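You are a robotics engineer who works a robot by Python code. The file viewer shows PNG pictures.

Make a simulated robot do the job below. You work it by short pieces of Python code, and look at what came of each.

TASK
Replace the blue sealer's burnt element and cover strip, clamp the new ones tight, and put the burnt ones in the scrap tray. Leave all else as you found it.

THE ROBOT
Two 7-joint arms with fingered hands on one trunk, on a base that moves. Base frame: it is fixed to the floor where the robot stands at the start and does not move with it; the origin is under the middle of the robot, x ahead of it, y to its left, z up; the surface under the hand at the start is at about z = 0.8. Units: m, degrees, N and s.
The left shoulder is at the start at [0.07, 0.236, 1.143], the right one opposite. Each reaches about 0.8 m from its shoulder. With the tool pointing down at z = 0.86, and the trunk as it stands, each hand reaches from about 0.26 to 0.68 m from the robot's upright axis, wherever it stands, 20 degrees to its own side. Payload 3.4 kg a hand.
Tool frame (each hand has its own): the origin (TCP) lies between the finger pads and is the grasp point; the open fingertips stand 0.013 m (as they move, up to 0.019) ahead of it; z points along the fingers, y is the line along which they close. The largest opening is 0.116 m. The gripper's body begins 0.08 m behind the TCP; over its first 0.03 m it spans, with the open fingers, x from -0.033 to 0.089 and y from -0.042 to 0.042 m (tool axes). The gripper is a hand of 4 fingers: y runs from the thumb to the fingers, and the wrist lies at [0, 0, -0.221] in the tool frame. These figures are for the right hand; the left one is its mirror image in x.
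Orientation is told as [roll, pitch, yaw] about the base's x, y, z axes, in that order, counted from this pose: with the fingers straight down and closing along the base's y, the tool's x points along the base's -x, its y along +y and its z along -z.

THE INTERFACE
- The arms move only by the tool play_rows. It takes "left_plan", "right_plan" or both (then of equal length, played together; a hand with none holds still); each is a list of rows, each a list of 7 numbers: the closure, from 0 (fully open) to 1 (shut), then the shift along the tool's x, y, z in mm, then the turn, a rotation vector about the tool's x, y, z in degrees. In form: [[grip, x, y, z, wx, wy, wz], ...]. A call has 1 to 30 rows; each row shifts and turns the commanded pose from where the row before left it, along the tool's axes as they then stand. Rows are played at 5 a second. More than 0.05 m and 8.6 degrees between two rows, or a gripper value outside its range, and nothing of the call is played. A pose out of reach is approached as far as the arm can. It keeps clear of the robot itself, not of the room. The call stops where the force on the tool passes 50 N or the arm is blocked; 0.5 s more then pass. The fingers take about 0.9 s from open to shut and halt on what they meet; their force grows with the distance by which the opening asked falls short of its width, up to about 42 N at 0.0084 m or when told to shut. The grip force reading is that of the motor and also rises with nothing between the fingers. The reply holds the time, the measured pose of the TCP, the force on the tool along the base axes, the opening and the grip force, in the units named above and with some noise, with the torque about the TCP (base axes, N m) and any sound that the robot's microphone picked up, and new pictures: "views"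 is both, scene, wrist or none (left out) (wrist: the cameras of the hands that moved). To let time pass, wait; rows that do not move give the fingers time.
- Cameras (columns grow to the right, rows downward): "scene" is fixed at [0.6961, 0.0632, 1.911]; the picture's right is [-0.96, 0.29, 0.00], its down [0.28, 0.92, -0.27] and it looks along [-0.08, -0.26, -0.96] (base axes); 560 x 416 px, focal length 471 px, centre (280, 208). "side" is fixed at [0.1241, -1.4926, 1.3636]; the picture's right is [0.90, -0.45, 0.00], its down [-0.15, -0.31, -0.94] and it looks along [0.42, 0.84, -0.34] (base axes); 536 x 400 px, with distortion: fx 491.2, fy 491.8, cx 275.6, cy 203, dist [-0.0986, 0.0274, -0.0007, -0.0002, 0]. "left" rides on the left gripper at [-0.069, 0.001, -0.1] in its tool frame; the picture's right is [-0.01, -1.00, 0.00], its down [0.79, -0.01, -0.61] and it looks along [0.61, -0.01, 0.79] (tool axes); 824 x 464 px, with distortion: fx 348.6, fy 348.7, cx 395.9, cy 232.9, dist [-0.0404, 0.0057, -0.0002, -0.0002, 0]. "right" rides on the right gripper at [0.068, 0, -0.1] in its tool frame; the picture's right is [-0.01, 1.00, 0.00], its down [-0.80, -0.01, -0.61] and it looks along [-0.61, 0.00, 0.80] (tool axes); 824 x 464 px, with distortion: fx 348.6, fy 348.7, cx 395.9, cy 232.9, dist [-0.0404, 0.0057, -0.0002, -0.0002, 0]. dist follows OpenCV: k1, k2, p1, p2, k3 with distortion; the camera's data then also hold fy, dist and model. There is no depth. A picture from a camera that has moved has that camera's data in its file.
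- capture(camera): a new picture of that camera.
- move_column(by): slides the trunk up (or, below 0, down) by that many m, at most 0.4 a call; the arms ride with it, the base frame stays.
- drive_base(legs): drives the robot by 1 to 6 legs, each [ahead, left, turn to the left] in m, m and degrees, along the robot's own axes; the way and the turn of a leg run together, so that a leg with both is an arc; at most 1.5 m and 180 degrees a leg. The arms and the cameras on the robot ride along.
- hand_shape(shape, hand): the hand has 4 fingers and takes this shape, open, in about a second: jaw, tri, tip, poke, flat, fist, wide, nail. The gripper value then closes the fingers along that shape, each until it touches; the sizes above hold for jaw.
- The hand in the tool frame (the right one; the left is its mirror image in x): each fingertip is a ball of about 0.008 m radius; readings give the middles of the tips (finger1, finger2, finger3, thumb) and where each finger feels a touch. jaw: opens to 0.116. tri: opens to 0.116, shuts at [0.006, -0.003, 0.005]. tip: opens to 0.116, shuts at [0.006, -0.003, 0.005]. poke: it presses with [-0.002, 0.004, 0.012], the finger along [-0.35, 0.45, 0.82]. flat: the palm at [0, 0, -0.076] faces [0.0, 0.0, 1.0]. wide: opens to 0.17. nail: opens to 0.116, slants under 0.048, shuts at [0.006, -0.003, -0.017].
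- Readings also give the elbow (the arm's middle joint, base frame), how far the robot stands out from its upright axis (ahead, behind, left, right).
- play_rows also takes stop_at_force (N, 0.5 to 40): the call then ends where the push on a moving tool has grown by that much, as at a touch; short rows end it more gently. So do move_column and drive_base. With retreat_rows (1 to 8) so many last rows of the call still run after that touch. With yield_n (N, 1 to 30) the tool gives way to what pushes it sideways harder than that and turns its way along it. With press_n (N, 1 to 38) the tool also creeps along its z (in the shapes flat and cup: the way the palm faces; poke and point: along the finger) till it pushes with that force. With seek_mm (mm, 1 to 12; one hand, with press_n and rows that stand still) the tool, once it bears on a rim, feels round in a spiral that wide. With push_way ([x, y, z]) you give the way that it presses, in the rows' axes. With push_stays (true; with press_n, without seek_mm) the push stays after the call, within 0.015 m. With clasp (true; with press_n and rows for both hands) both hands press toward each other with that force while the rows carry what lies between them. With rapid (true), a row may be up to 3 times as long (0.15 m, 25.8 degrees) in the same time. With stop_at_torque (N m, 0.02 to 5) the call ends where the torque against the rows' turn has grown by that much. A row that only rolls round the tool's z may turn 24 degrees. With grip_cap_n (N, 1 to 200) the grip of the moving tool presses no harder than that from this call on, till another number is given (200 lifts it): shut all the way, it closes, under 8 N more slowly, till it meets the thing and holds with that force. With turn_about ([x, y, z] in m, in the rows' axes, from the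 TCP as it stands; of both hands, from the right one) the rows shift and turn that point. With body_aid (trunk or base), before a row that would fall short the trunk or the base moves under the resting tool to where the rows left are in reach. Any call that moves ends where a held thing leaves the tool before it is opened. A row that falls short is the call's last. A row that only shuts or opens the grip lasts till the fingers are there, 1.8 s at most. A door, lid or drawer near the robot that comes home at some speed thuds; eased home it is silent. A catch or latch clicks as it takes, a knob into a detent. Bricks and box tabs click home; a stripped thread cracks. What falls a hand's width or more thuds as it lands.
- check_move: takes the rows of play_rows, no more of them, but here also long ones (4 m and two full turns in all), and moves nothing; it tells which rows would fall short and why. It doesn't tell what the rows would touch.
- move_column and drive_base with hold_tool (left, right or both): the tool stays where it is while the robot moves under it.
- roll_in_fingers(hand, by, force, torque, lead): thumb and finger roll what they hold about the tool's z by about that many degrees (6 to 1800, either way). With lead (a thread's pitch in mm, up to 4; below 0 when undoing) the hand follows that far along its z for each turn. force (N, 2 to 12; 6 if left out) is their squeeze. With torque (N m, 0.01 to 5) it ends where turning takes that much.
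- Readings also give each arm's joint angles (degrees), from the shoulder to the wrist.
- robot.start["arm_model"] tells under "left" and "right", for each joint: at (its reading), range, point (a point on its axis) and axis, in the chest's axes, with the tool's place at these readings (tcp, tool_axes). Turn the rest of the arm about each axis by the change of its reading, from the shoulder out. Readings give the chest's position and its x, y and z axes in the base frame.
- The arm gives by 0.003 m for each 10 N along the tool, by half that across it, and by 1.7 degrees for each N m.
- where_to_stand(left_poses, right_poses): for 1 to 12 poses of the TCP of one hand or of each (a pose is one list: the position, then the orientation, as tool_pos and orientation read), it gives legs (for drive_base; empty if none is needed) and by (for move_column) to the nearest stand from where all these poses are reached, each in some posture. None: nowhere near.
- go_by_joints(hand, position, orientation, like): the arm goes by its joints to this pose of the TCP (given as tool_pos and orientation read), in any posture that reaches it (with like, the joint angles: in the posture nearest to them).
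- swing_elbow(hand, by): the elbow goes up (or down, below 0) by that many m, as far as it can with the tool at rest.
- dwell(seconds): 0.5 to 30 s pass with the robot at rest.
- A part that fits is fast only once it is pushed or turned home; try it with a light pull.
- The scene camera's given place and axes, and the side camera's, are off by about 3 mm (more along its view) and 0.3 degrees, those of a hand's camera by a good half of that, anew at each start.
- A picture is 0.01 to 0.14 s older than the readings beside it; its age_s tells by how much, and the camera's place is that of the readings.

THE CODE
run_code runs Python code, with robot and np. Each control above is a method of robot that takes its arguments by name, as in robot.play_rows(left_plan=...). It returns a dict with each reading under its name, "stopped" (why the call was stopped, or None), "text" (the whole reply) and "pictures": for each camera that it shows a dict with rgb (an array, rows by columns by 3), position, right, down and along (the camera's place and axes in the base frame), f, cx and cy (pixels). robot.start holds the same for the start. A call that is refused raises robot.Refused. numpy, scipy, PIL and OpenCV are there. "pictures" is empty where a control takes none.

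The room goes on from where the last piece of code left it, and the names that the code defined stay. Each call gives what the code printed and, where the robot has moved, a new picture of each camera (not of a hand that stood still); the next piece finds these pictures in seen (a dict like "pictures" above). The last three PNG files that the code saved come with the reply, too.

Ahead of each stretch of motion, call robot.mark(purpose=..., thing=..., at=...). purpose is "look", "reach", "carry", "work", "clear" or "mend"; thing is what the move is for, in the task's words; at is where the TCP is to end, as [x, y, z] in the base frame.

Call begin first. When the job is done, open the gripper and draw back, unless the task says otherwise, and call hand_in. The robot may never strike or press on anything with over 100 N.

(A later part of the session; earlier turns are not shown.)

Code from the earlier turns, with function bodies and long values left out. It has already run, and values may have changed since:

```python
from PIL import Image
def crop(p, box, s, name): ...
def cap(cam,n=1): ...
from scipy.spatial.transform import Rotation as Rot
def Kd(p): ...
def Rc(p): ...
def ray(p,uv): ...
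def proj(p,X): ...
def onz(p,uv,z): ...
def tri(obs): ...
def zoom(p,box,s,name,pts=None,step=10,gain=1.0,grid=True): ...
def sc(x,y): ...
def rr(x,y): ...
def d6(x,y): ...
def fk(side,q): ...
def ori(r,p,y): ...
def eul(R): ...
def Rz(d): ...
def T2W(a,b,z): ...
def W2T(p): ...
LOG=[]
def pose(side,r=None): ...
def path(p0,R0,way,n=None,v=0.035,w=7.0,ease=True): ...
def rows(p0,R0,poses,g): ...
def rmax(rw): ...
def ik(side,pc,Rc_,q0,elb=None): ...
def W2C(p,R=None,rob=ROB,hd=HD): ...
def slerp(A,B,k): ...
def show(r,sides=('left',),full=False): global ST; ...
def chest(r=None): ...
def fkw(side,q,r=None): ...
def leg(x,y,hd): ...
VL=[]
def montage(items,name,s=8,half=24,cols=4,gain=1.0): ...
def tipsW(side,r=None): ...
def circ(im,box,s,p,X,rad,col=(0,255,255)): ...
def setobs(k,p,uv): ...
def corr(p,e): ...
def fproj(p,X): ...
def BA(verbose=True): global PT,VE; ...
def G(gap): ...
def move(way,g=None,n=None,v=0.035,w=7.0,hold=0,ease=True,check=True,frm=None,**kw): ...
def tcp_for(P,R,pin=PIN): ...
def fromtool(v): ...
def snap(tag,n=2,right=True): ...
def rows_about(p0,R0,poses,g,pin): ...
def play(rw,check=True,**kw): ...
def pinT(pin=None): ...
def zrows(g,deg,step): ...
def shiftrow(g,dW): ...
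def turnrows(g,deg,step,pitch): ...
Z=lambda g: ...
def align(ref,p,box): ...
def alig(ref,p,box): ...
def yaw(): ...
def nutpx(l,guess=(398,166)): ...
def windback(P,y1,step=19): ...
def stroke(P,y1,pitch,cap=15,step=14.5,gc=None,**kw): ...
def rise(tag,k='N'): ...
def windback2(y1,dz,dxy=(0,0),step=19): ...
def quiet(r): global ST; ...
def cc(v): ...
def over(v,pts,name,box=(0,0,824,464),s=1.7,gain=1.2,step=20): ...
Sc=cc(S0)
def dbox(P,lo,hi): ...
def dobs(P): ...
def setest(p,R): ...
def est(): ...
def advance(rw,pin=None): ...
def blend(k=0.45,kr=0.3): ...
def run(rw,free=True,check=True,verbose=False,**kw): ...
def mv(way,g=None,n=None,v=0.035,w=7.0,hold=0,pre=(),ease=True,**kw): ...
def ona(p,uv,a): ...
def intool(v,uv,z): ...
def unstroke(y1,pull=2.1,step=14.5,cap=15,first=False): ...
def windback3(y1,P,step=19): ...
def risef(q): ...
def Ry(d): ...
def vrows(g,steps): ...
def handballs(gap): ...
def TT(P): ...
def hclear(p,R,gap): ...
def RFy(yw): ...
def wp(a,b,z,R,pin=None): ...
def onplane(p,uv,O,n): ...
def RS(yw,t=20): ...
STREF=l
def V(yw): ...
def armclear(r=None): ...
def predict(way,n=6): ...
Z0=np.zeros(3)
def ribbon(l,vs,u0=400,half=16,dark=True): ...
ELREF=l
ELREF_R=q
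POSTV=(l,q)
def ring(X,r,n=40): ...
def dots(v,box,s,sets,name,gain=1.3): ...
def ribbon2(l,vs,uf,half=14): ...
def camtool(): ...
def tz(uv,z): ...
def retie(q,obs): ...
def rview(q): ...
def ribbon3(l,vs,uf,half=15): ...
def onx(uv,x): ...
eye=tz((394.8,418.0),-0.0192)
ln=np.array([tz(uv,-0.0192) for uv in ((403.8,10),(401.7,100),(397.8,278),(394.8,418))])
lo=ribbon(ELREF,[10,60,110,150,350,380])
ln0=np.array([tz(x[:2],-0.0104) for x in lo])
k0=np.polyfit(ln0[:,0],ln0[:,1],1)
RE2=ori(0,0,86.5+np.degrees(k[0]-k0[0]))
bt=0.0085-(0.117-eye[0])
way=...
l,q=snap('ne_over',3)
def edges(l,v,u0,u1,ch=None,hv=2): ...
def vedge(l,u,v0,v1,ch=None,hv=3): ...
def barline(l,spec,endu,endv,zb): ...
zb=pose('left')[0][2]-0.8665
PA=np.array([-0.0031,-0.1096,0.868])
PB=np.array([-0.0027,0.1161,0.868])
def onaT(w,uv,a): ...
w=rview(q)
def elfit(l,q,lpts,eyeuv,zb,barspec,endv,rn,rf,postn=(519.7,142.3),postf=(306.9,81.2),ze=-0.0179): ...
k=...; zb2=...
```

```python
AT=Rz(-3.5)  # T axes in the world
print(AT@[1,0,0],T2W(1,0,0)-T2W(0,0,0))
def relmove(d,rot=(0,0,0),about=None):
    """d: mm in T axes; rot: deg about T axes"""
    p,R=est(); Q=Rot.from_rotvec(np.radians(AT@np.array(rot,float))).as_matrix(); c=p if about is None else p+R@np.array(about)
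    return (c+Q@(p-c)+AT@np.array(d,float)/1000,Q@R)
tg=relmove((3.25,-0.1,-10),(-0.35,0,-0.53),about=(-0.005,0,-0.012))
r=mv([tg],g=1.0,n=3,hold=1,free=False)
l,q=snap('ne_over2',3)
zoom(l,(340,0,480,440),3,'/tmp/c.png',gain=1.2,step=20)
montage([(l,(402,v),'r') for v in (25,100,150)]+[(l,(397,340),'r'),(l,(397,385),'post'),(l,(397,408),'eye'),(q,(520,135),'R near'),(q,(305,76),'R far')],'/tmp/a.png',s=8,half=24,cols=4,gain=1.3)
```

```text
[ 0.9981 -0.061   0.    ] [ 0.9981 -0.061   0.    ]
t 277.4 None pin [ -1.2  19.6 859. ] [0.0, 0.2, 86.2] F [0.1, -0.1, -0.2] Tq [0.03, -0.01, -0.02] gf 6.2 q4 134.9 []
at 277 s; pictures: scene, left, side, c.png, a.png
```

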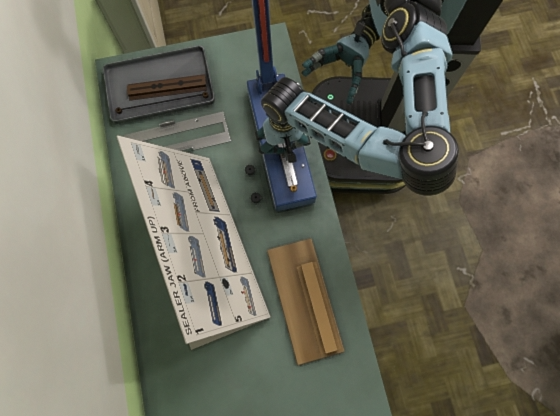

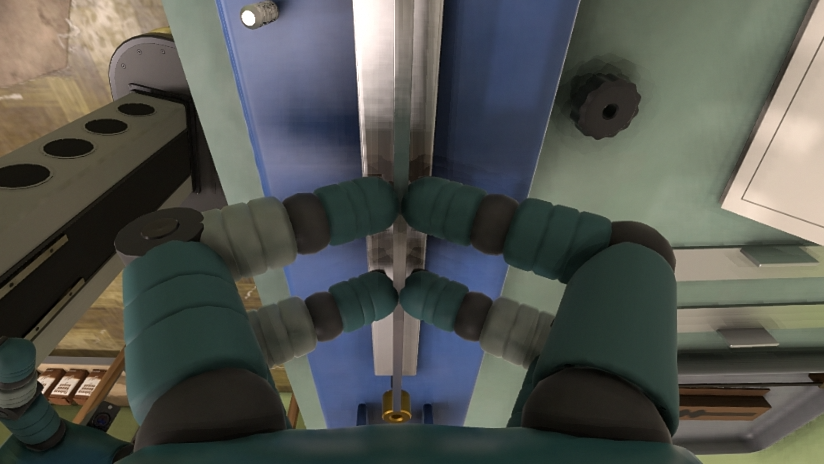

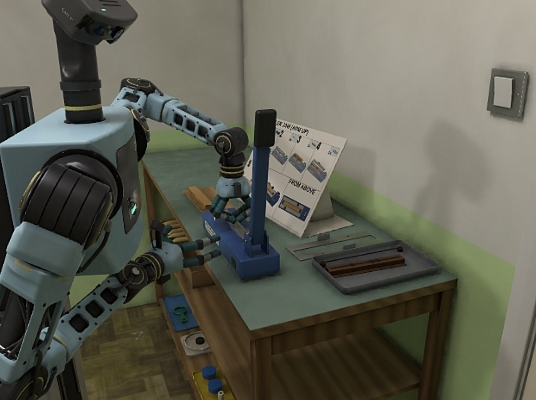

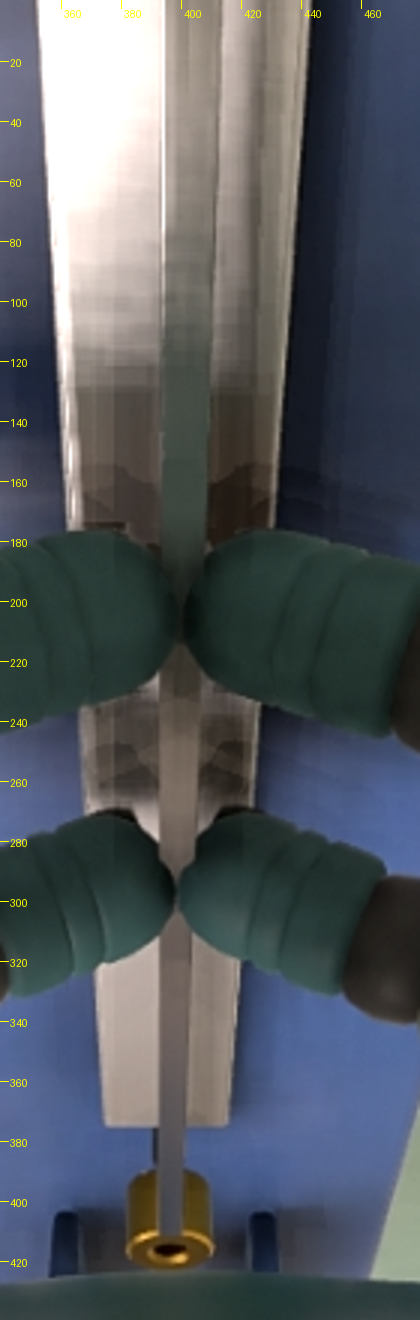

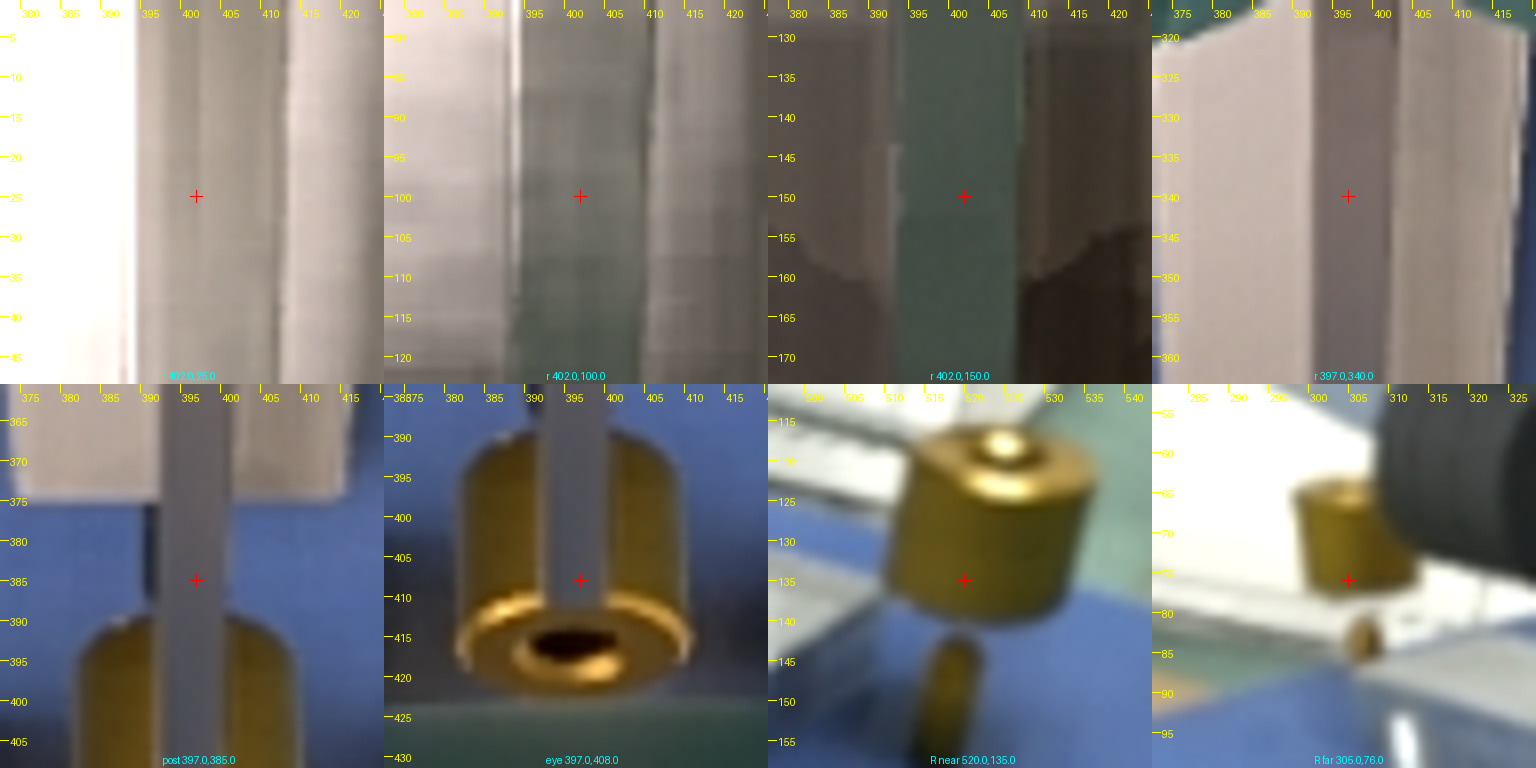

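```python
k,ke,zb2=elfit(l,q,[(403.7,25),(402.1,100),(401.0,150),(397.5,340)],(396.1,416.5),-0.002,[(10,352,442),(60,355,439),(110,358,435),(160,361,432),(330,372,419),(350,373,418),(368,374,416)],375,(524.4,119.8),(305.3,65.0),ze=-0.0185)
print(k,ke,W2T(pose('left')[0]),W2T(est()[0]))
print([ (x['clock'],W2T(x['left_tool_pos']).round(4),x['left_orientation']) for x in LOG[-3:]])
```

```text
zb -0.0020844678747940493 bar end 0.09705980604895219 eye [ 0.1079 -0.0003 -0.0185] eye-end 0.010874622887579594 da A,B mm 0.6442141746641467 1.262989448437158 yaw el-bar (tool z) 0.15687261793913987
A eye top - post top mm [ 0.64  0.42 14.66]
B eye top - post top mm [ 1.26  0.57 14.73]
[-0.0047  0.0008] [-0.002  -0.0001] [-0.0013  0.0006  0.8641] [-0.0016 -0.0001  0.8629]
[(271.8, array([0.0573, 0.3715, 0.8206]), [-0.2, 0.0, 88.0]), (276.4, array([-0.0069,  0.0008,  0.8727]), [0.0, 0.2, 86.8]), (277.4, array([-0.0013,  0.0006,  0.8641]), [0.0, 0.2, 86.2])]
at 277 s; pictures: none, as the robot has not moved
```

```python
tg=relmove((-0.8,-0.35,-2.5),(0,0,0.15),about=(-0.005,0,-0.012))
r=mv([tg],g=1.0,n=2,hold=1,free=False)
l,q=snap('ne_over3',3)
montage([(l,(402,v),'r') for v in (25,100,150)]+[(l,(397,340),'r'),(l,(397,385),'post'),(l,(397,408),'eye'),(q,(520,135),'R near'),(q,(305,76),'R far')],'/tmp/a.png',s=8,half=24,cols=4,gain=1.3)
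k,ke,zb2=elfit(l,q,[(403.7,25),(402.1,100),(401.0,150),(397.5,340)],(396.1,416.5),-0.0045,[(10,355,447),(60,357,443),(110,360,439),(160,362,436),(330,373,421),(350,374,420),(368,375,418)],380,(524.4,119.8),(305.3,65.0),ze=-0.0185)
```

```text
t 278.2 None pin [ -2.3  18.2 855.8] [0.0, 0.2, 86.2] F [-0.5, -0.6, -1.2] Tq [0.01, 0.0, 0.04] gf 5.5 q4 135.0 []
zb -0.004455612009237872 bar end 0.09649662527801871 eye [ 0.1079 -0.0003 -0.0185] eye-end 0.011437803658513074 da A,B mm 0.027004184564190823 0.5501239892211898 yaw el-bar (tool z) 0.13262193356882349
A eye top - post top mm [ 0.03  0.18 14.89]
B eye top - post top mm [ 0.55 -0.44 14.99]
at 278 s; pictures: scene, side, a.png
```

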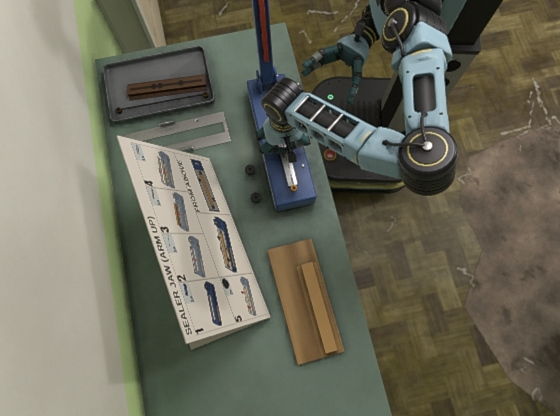

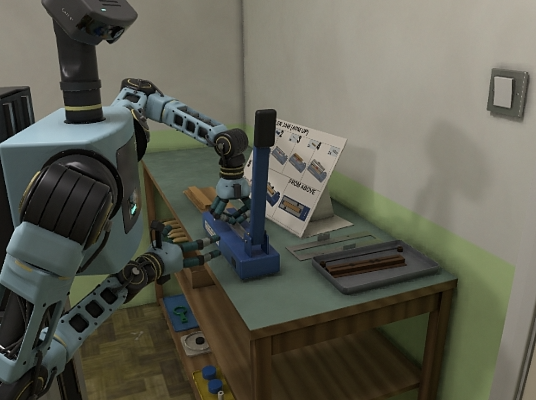

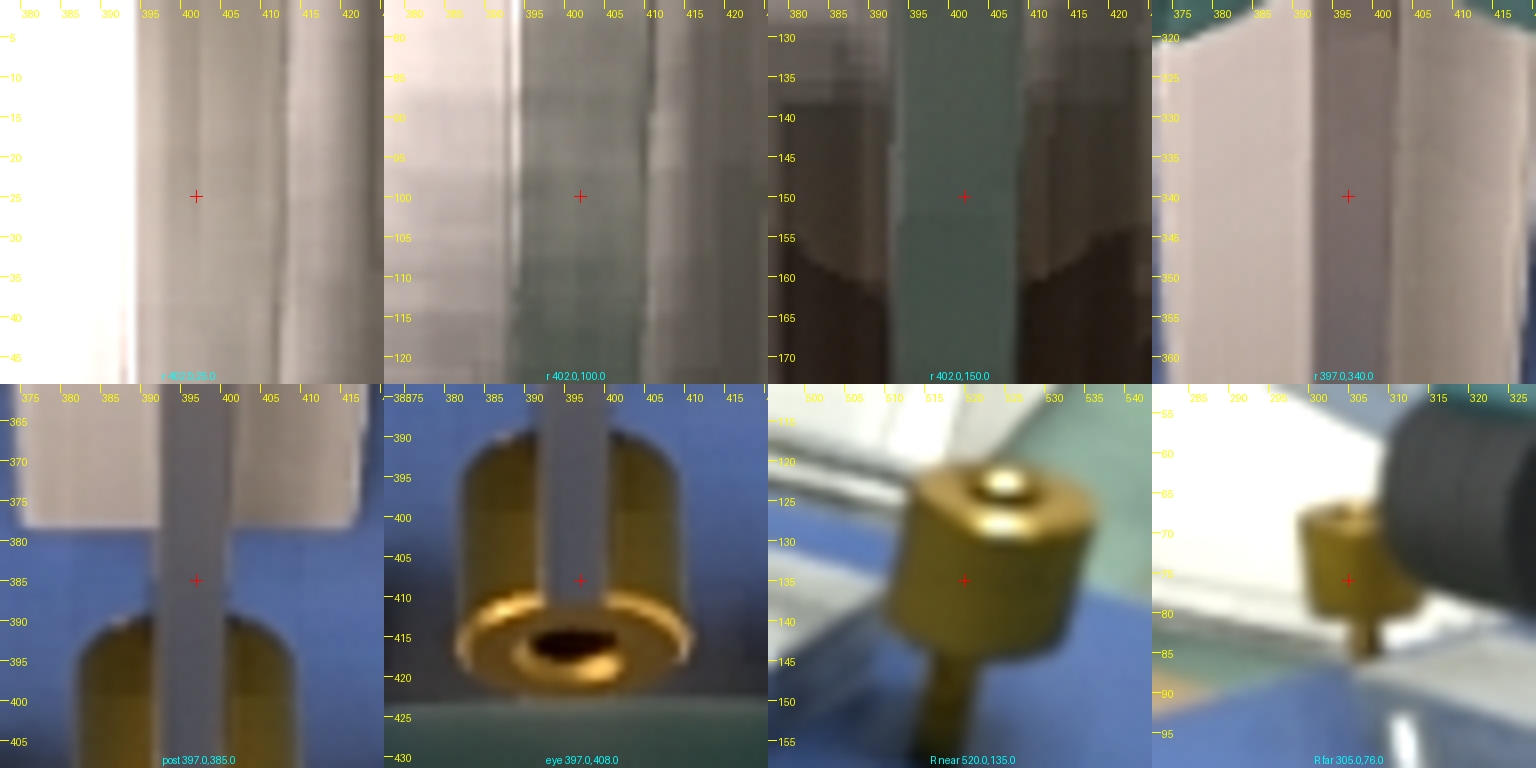

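```python
NEPREV=(l,q)
p,R=est(); rw=vrows(1.0,[-1.2,-1.2,-1.2,-1.0,-1.0]); 
rw[0][1:4]=list(np.array(rw[0][1:4])+R.T@(AT@np.array([-0.2,0.25,0])))
r=run(rw+[Z(1.0)]*2,stop_at_force=2.0,free=False,check=False)
l,q=snap('ne_in',3)
print([x for x in r['text'].split('\n') if 'touch' in x])
montage([(l,(402,v),'r') for v in (25,150)]+[(l,(399,285),'r'),(l,(397,340),'r'),(l,(397,385),'post'),(l,(397,408),'eye'),(q,(520,135),'R near'),(q,(305,76),'R far')],'/tmp/a.png',s=8,half=24,cols=4,gain=1.3)
zoom(q,(280,40,560,180),5.5,'/tmp/b.png',gain=1.4)
```

```text
t 279.9 stopped in row 6 (left hand): the force on the tool changed by as much as was asked; the commanded pose now lies on the row's line, as far along as the tool got pin [ -2.1  18.8 851.1] [0.0, 0.2, 86.2] F [0.3, 0.7, 1.4] Tq [0.0, 0.01, -0.02] gf 5.8 q4 134.7 []
['left_touch: [[-0.0187, 0.0023, -0.0178], [0.0189, 0.0019, -0.0181], [0.0183, -0.0022, -0.0174], [-0.0188, -0.0034, -0.0162]]']
at 280 s; pictures: scene, left, side, a.png, b.png
```

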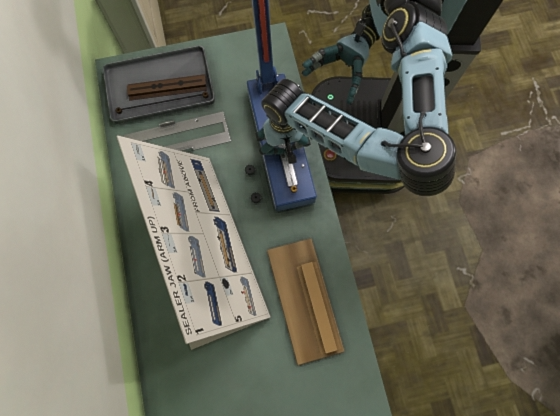

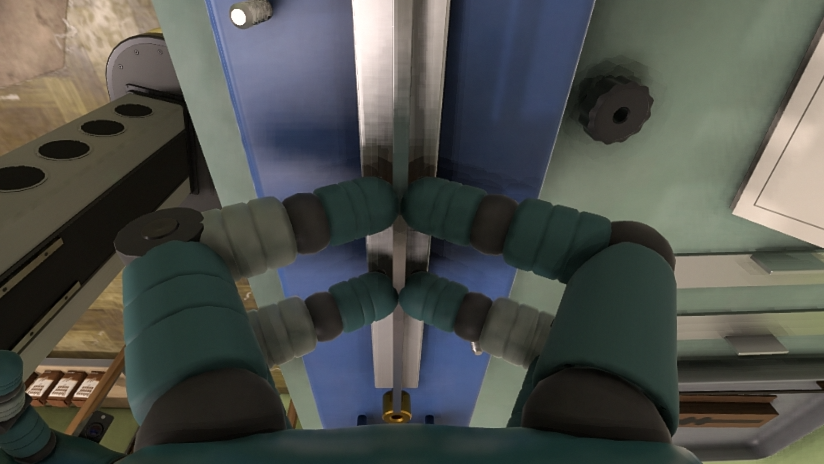

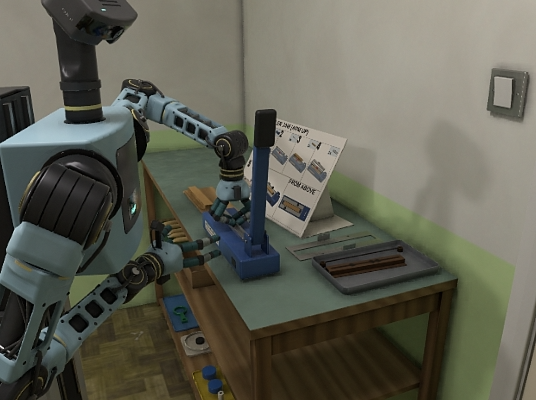

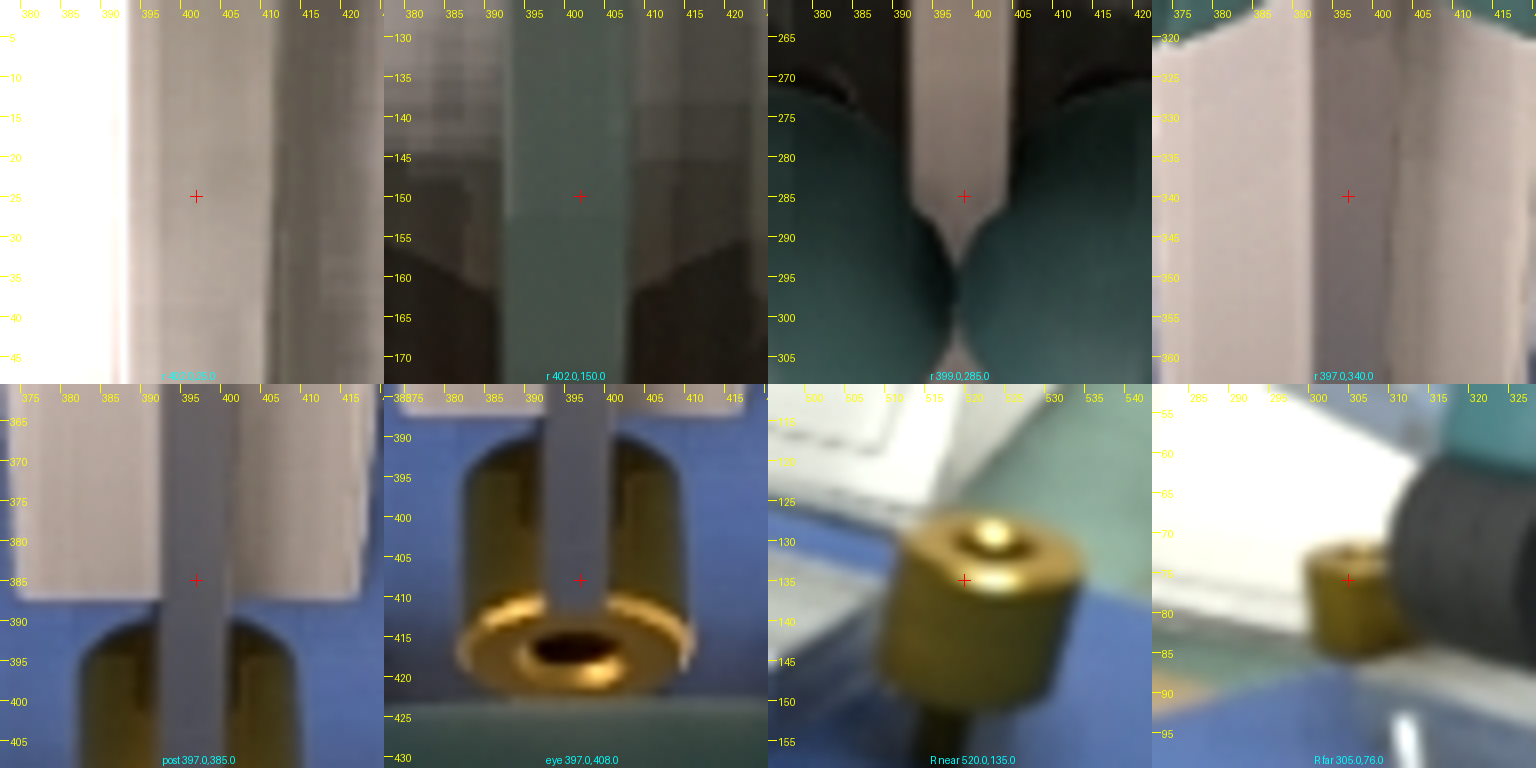

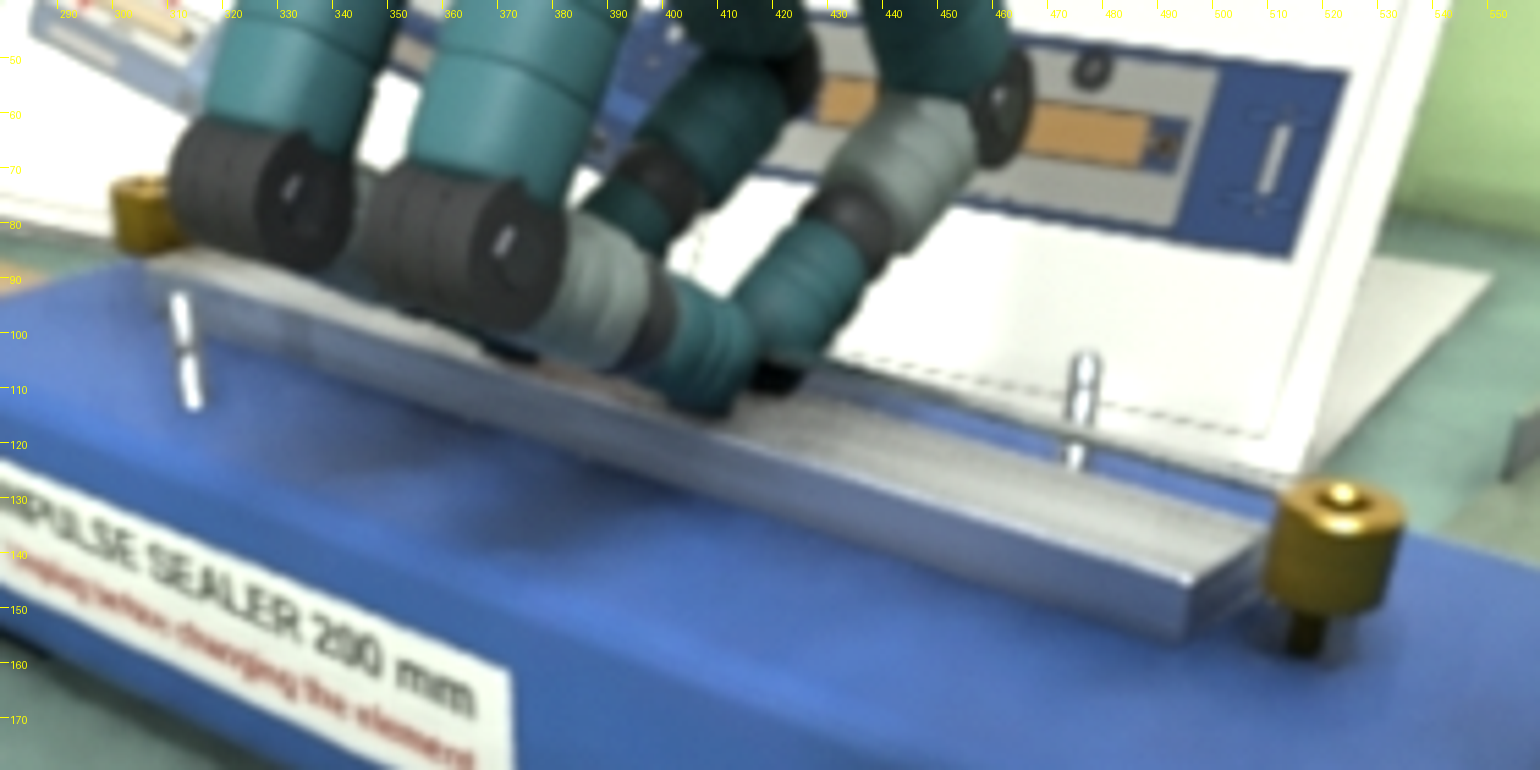

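```python
p,R=est()
robot.mark(purpose='clear',thing='new element',at=[float(x) for x in p+[0,0,0.025]])
G9=G(0.009)
r=run(vrows(G9,[0.8])+[Z(G9)]*2,free=False,check=False)
l,q=snap('ne_let',3)
montage([(l,(402,v),'r') for v in (25,150)]+[(l,(399,285),'r'),(l,(397,340),'r'),(l,(397,385),'post'),(l,(397,408),'eye'),(q,(520,145),'R near'),(q,(305,82),'R far')],'/tmp/a.png',s=8,half=24,cols=4,gain=1.3)
zoom(q,(280,40,560,180),5.5,'/tmp/b.png',gain=1.4)
```

```text
t 281.1 None pin [ -2.1  18.4 851.1] [0.0, 0.2, 86.2] F [0.01, 0.15, 0.3] Tq [-0.02, 0.0, 0.01] gf 0.0 q4 134.9 []
at 281 s; pictures: scene, left, side, a.png, b.png
```

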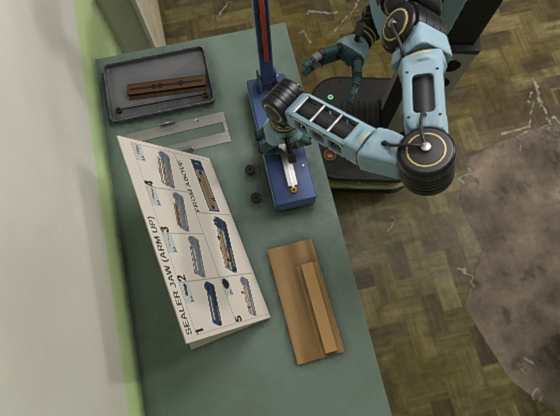

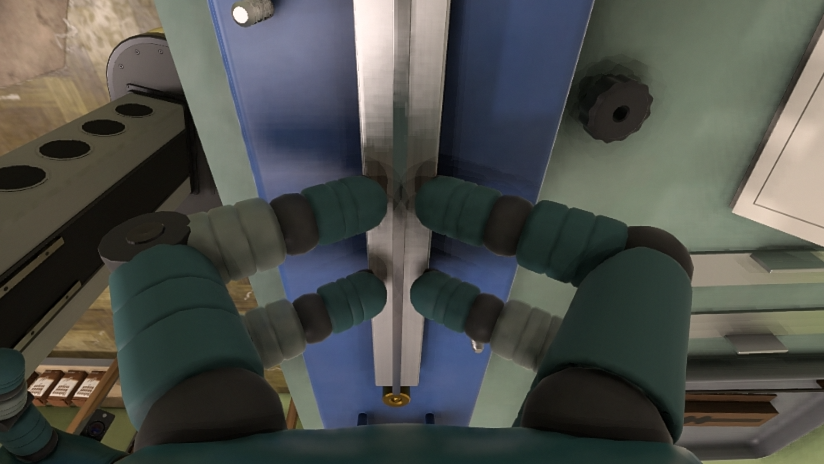

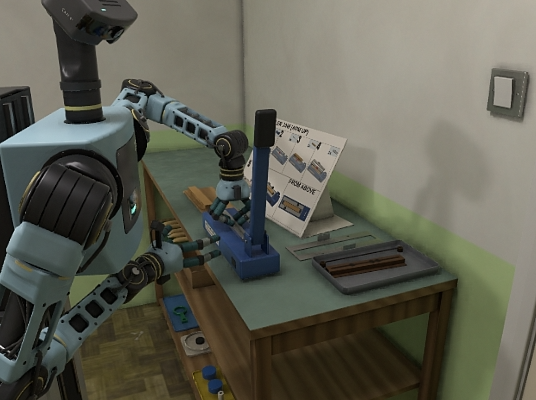

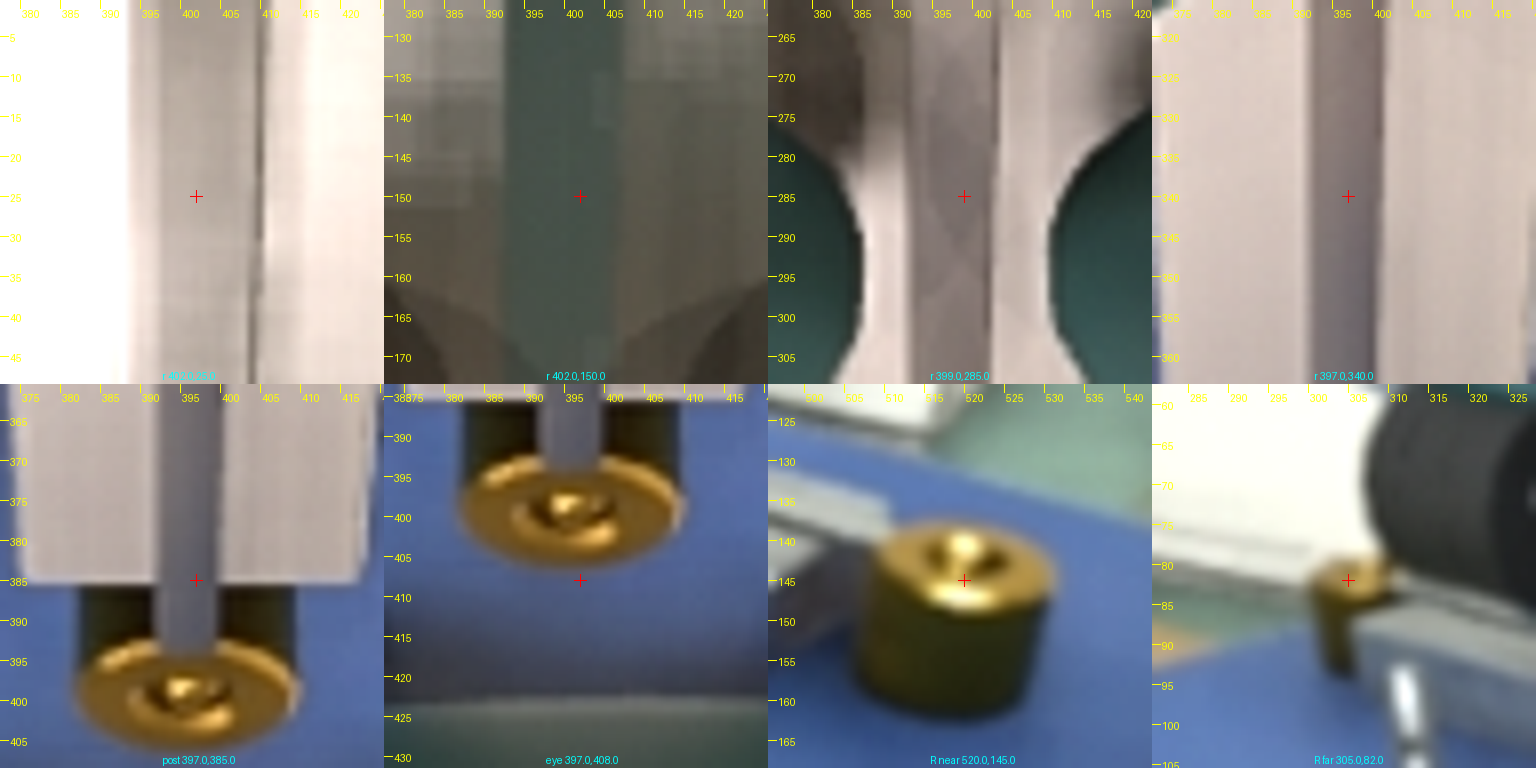

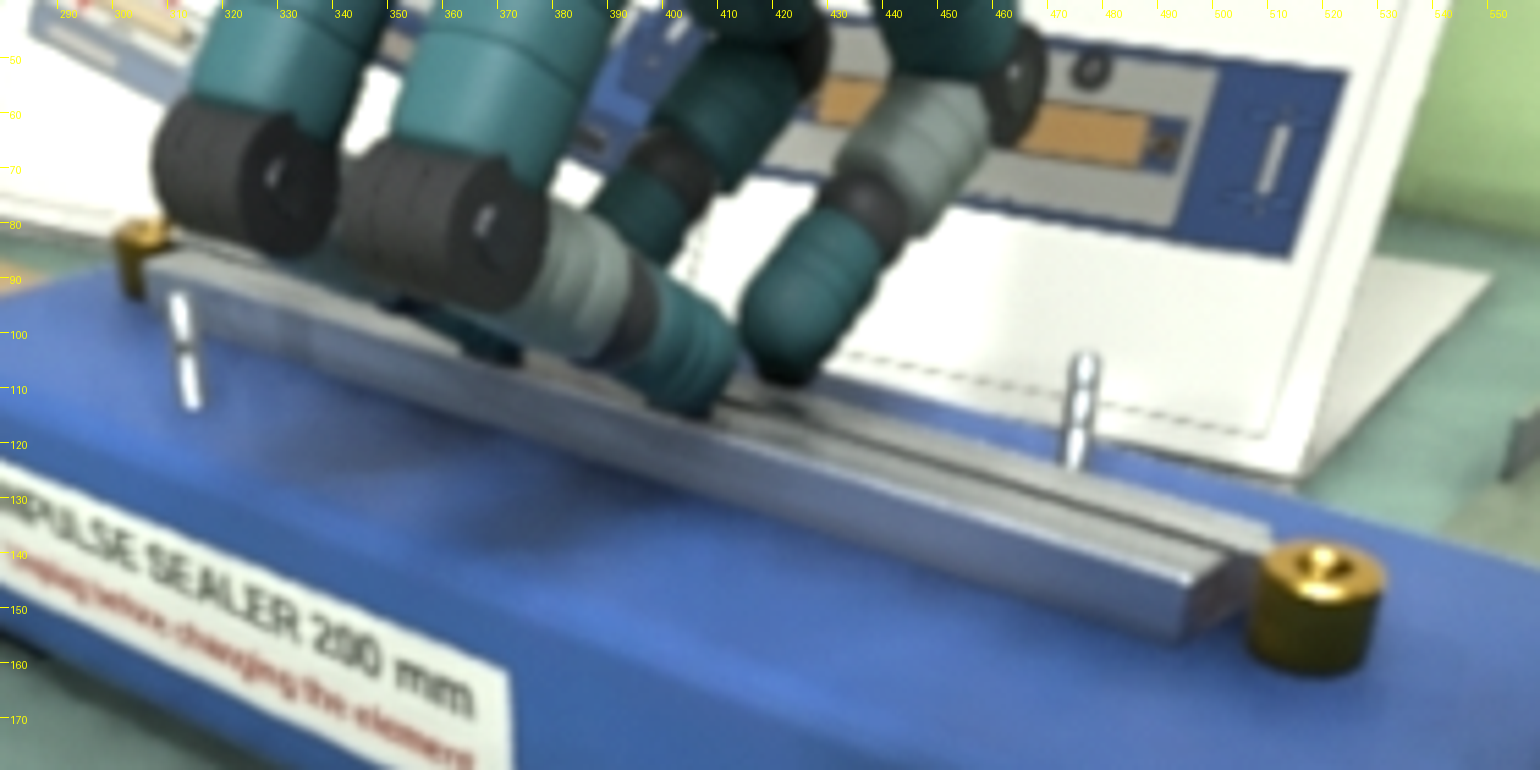

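```python
NESEAT=(l,q)
v1=[v for v in VL if v['tag']=='ne_up2'][-1]; v2=[v for v in VL if v['tag']=='ne_up'][-1]; v3=[v for v in VL if v['tag']=='ne_pre'][-1]
def stripmodel(a,b,ang,z0,L=0.203):
    P_=[]
    def seg(p,q_,n): 
        for t in np.linspace(0,1,n): P_.append(np.array(p)*(1-t)+np.array(q_)*t)
    for s in (-1,1):
        seg((s*0.01325,-L/2,0.013),(s*0.01325,L/2,0.013),60); seg((s*0.025,-L/2,0.001),(s*0.025,L/2,0.001),60)
        seg((-0.01325,s*L/2,0.013),(0.01325,s*L/2,0.013),8)
        for t in (-1,1): seg((t*0.01325,s*L/2,0.001),(t*0.025,s*L/2,0.001),4)
    Q=np.array(P_)@Rz(ang).T+[a,b,z0]
    return np.array([T2W(*x) for x in Q])
M=stripmodel(0.005,0.38,1.0,0.8085)
dots(cc(v3),(60,0,560,440),2.6,[(M,(0,255,255))],'/tmp/a.png',gain=1.2)
dots(cc(v2),(60,0,560,440),2.6,[(M,(0,255,255))],'/tmp/b.png',gain=1.2)
dots(cc(STREF),(150,0,650,440),2.6,[(stripmodel(-0.0029,0.0034,0,0.857),(0,255,255))],'/tmp/c.png',gain=1.2)
```

```text
at 281 s; pictures: a.png, b.png, c.png
```

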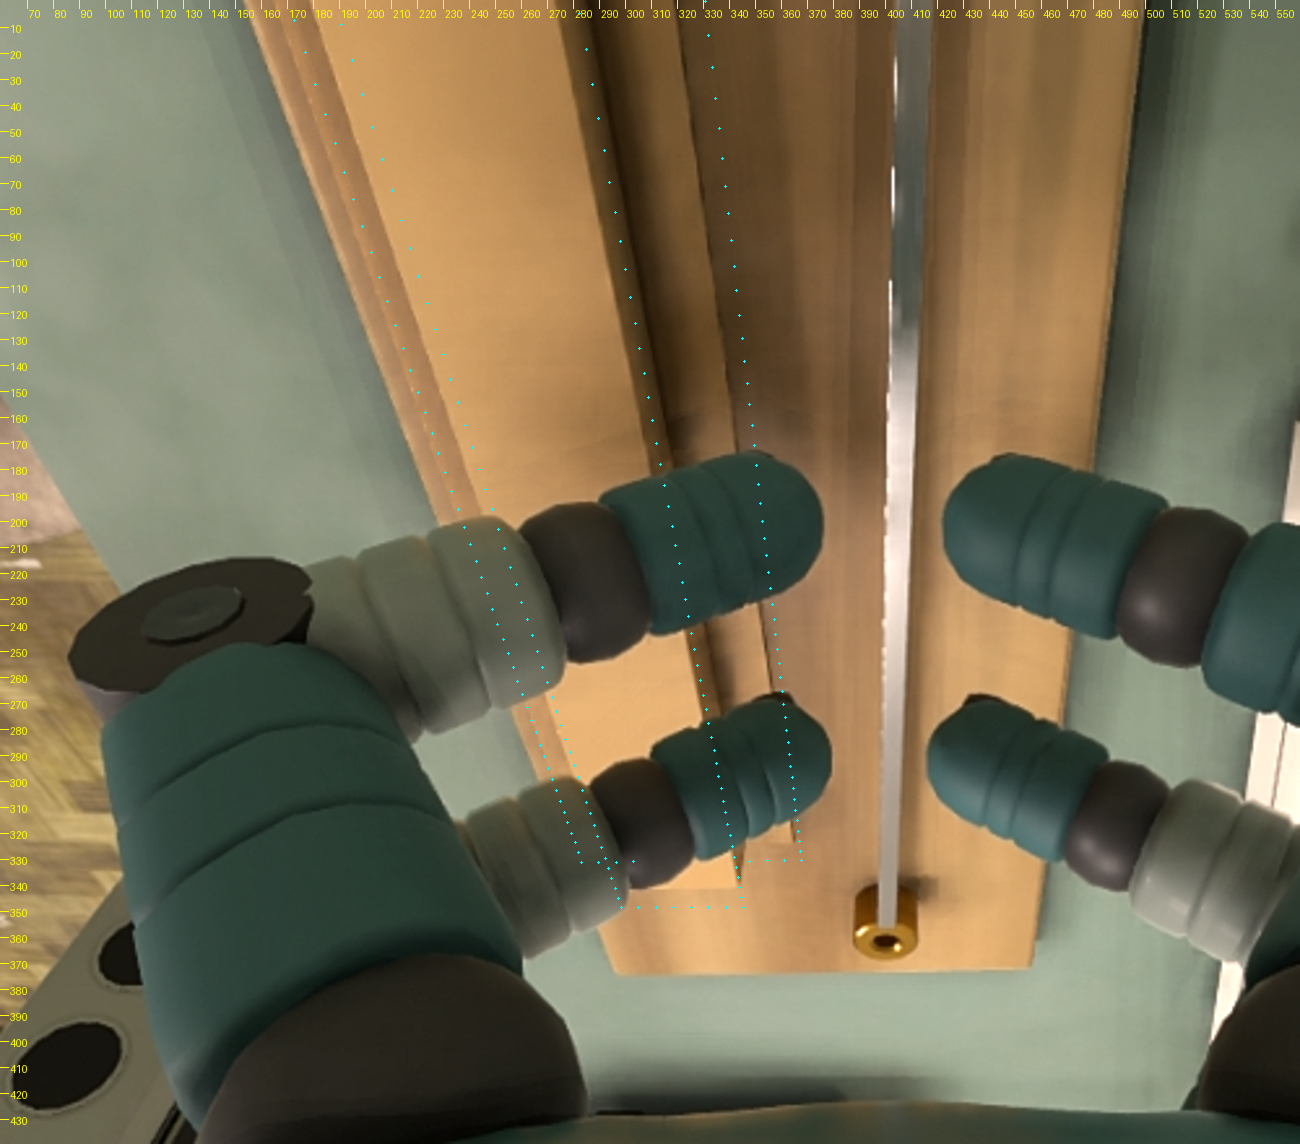

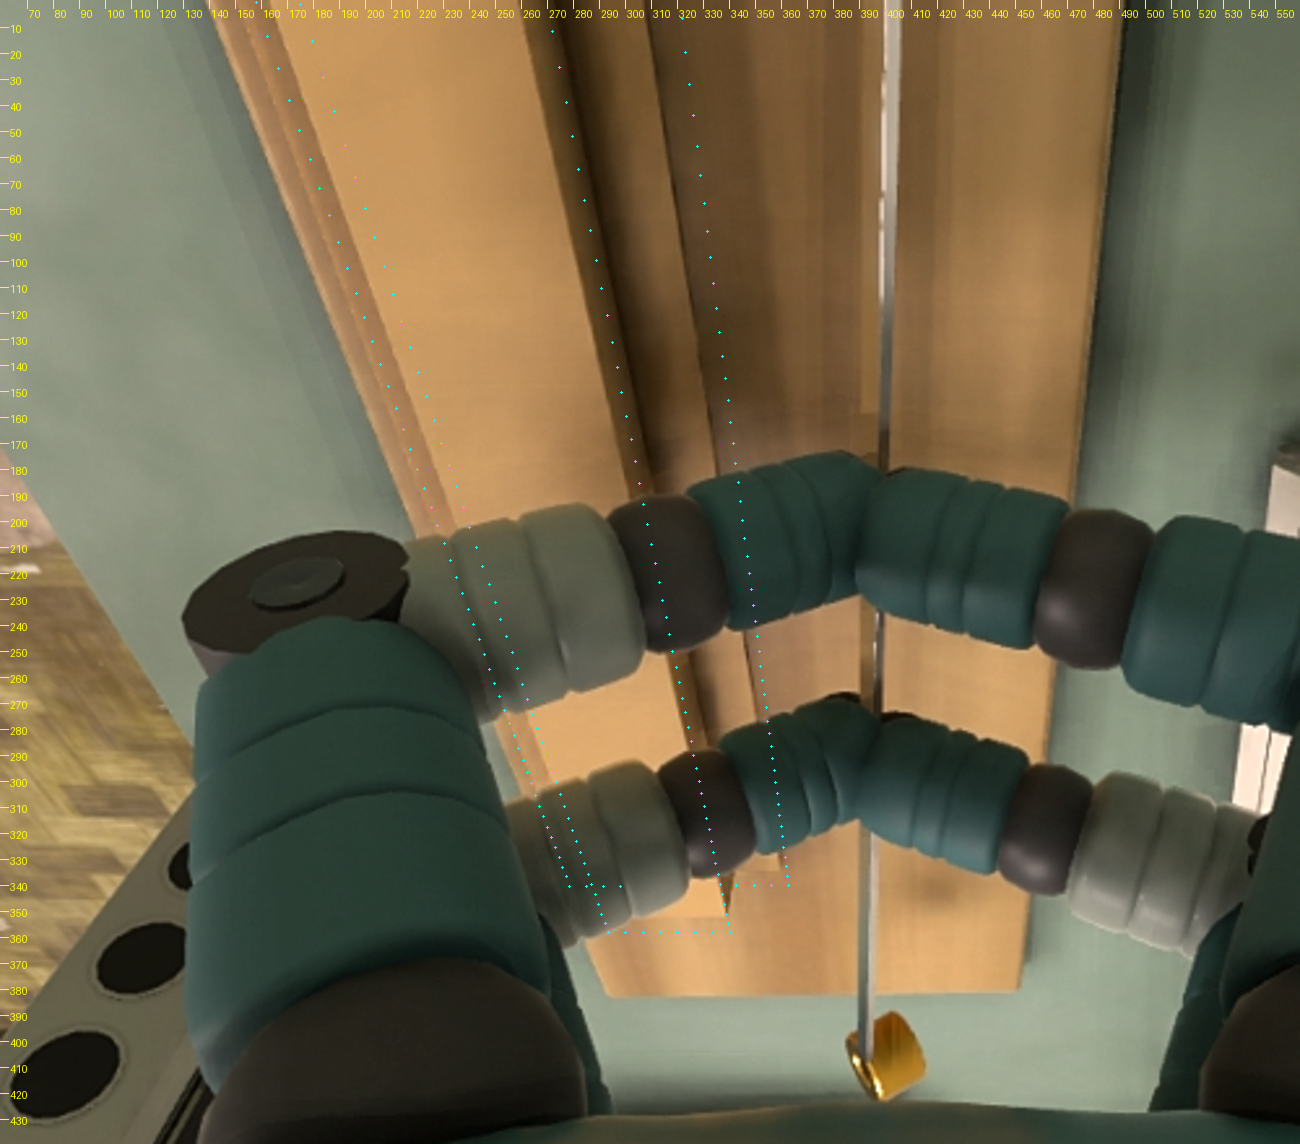

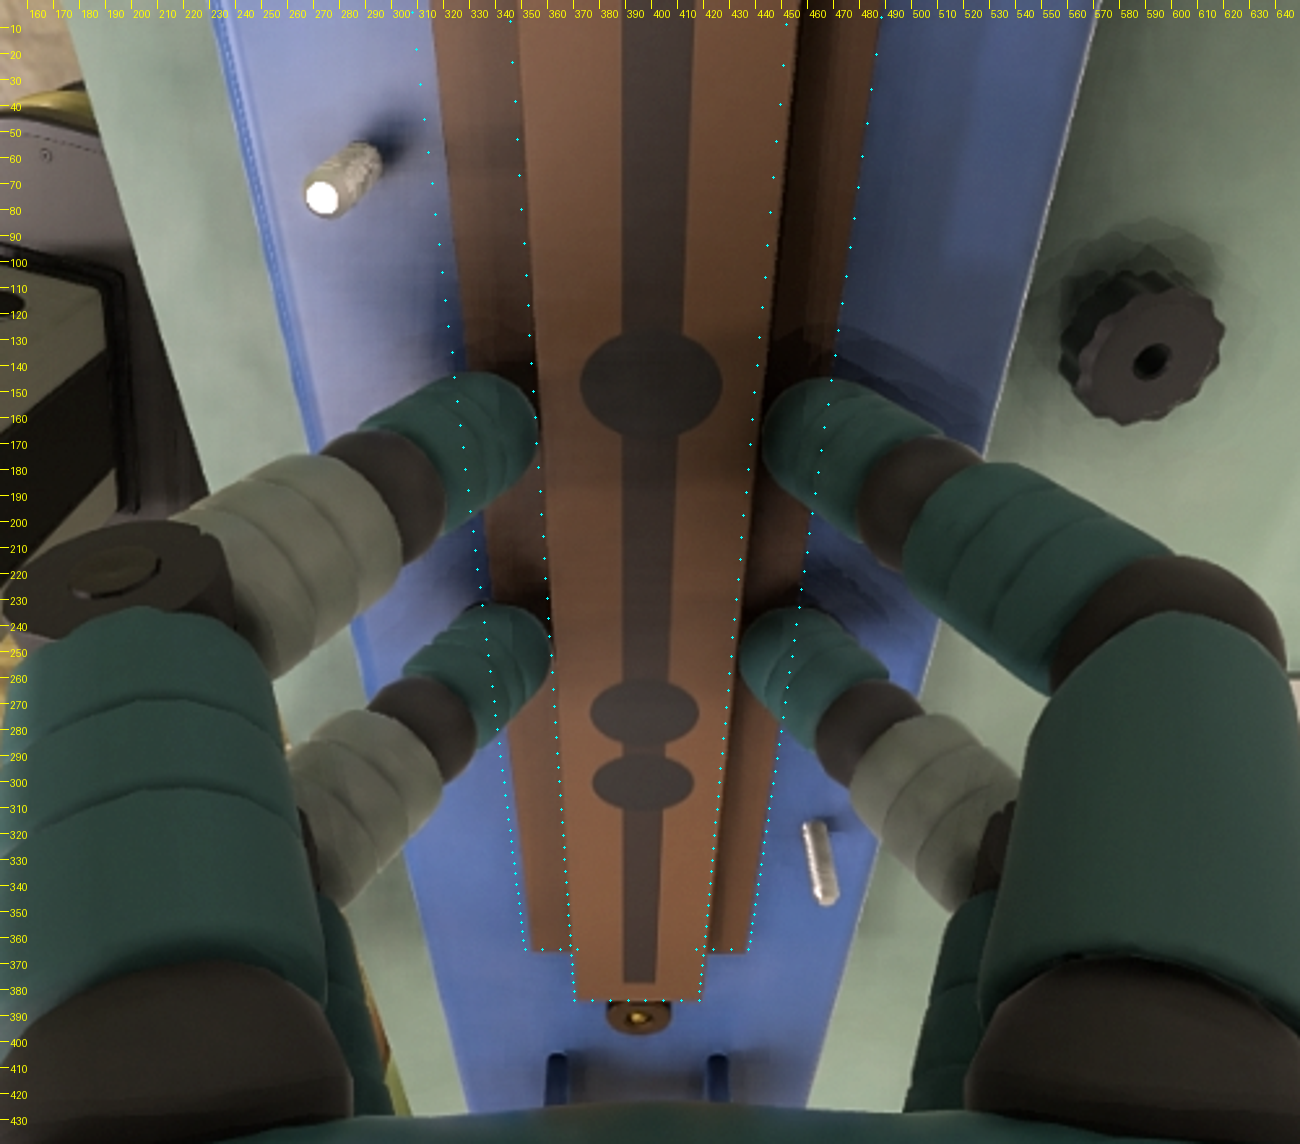

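```python
for v,Ls,Rs,Fs in ((v3,[(181.5,0),(247,195)],[(273,0),(306,170),(343.5,341.3)],[(320,0),(343,172),(365,324)]),(v2,[(165,0),(236,195)],[(259,0),(300,178),(339,352)],[(308,0),(335,175),(358.7,334)])):
    c=cc(v)
    print('L',[ (W2T(onz(c,uv,0.8215))[:2]*1000).round(1).tolist() for uv in Ls],'R',[(W2T(onz(c,uv,0.8215))[:2]*1000).round(1).tolist() for uv in Rs],'F',[(W2T(onz(c,uv,0.8095))[:2]*1000).round(1).tolist() for uv in Fs])
sv=dict(Sc); sv['rgb']=cap('scene',3)['rgb']
dots(sv,(250,225,370,385),7,[(stripmodel(0.0015,0.3865,1.2,0.8085),(0,255,255))],'/tmp/a.png',gain=1.2)
print(STREF['tips'],W2T(STREF['pose'][0]))
```

```text
L [[-11.2, 442.2], [-8.8, 378.3]] R [[14.7, 441.6], [15.8, 388.8], [19.5, 285.3]] F [[25.6, 440.7], [27.2, 381.7], [30.4, 285.0]]
L [[-12.1, 447.2], [-9.0, 384.8]] R [[14.1, 446.7], [16.6, 391.9], [19.9, 284.8]] F [[24.9, 445.9], [27.0, 386.8], [29.7, 284.8]]
[[-0.0195, 0.0218, 0.0049], [0.0192, 0.0215, 0.0057], [0.0194, -0.0223, 0.005], [-0.0183, -0.0214, 0.0049]] [-0.0022  0.0138  0.871 ]
at 281 s; pictures: a.png
```

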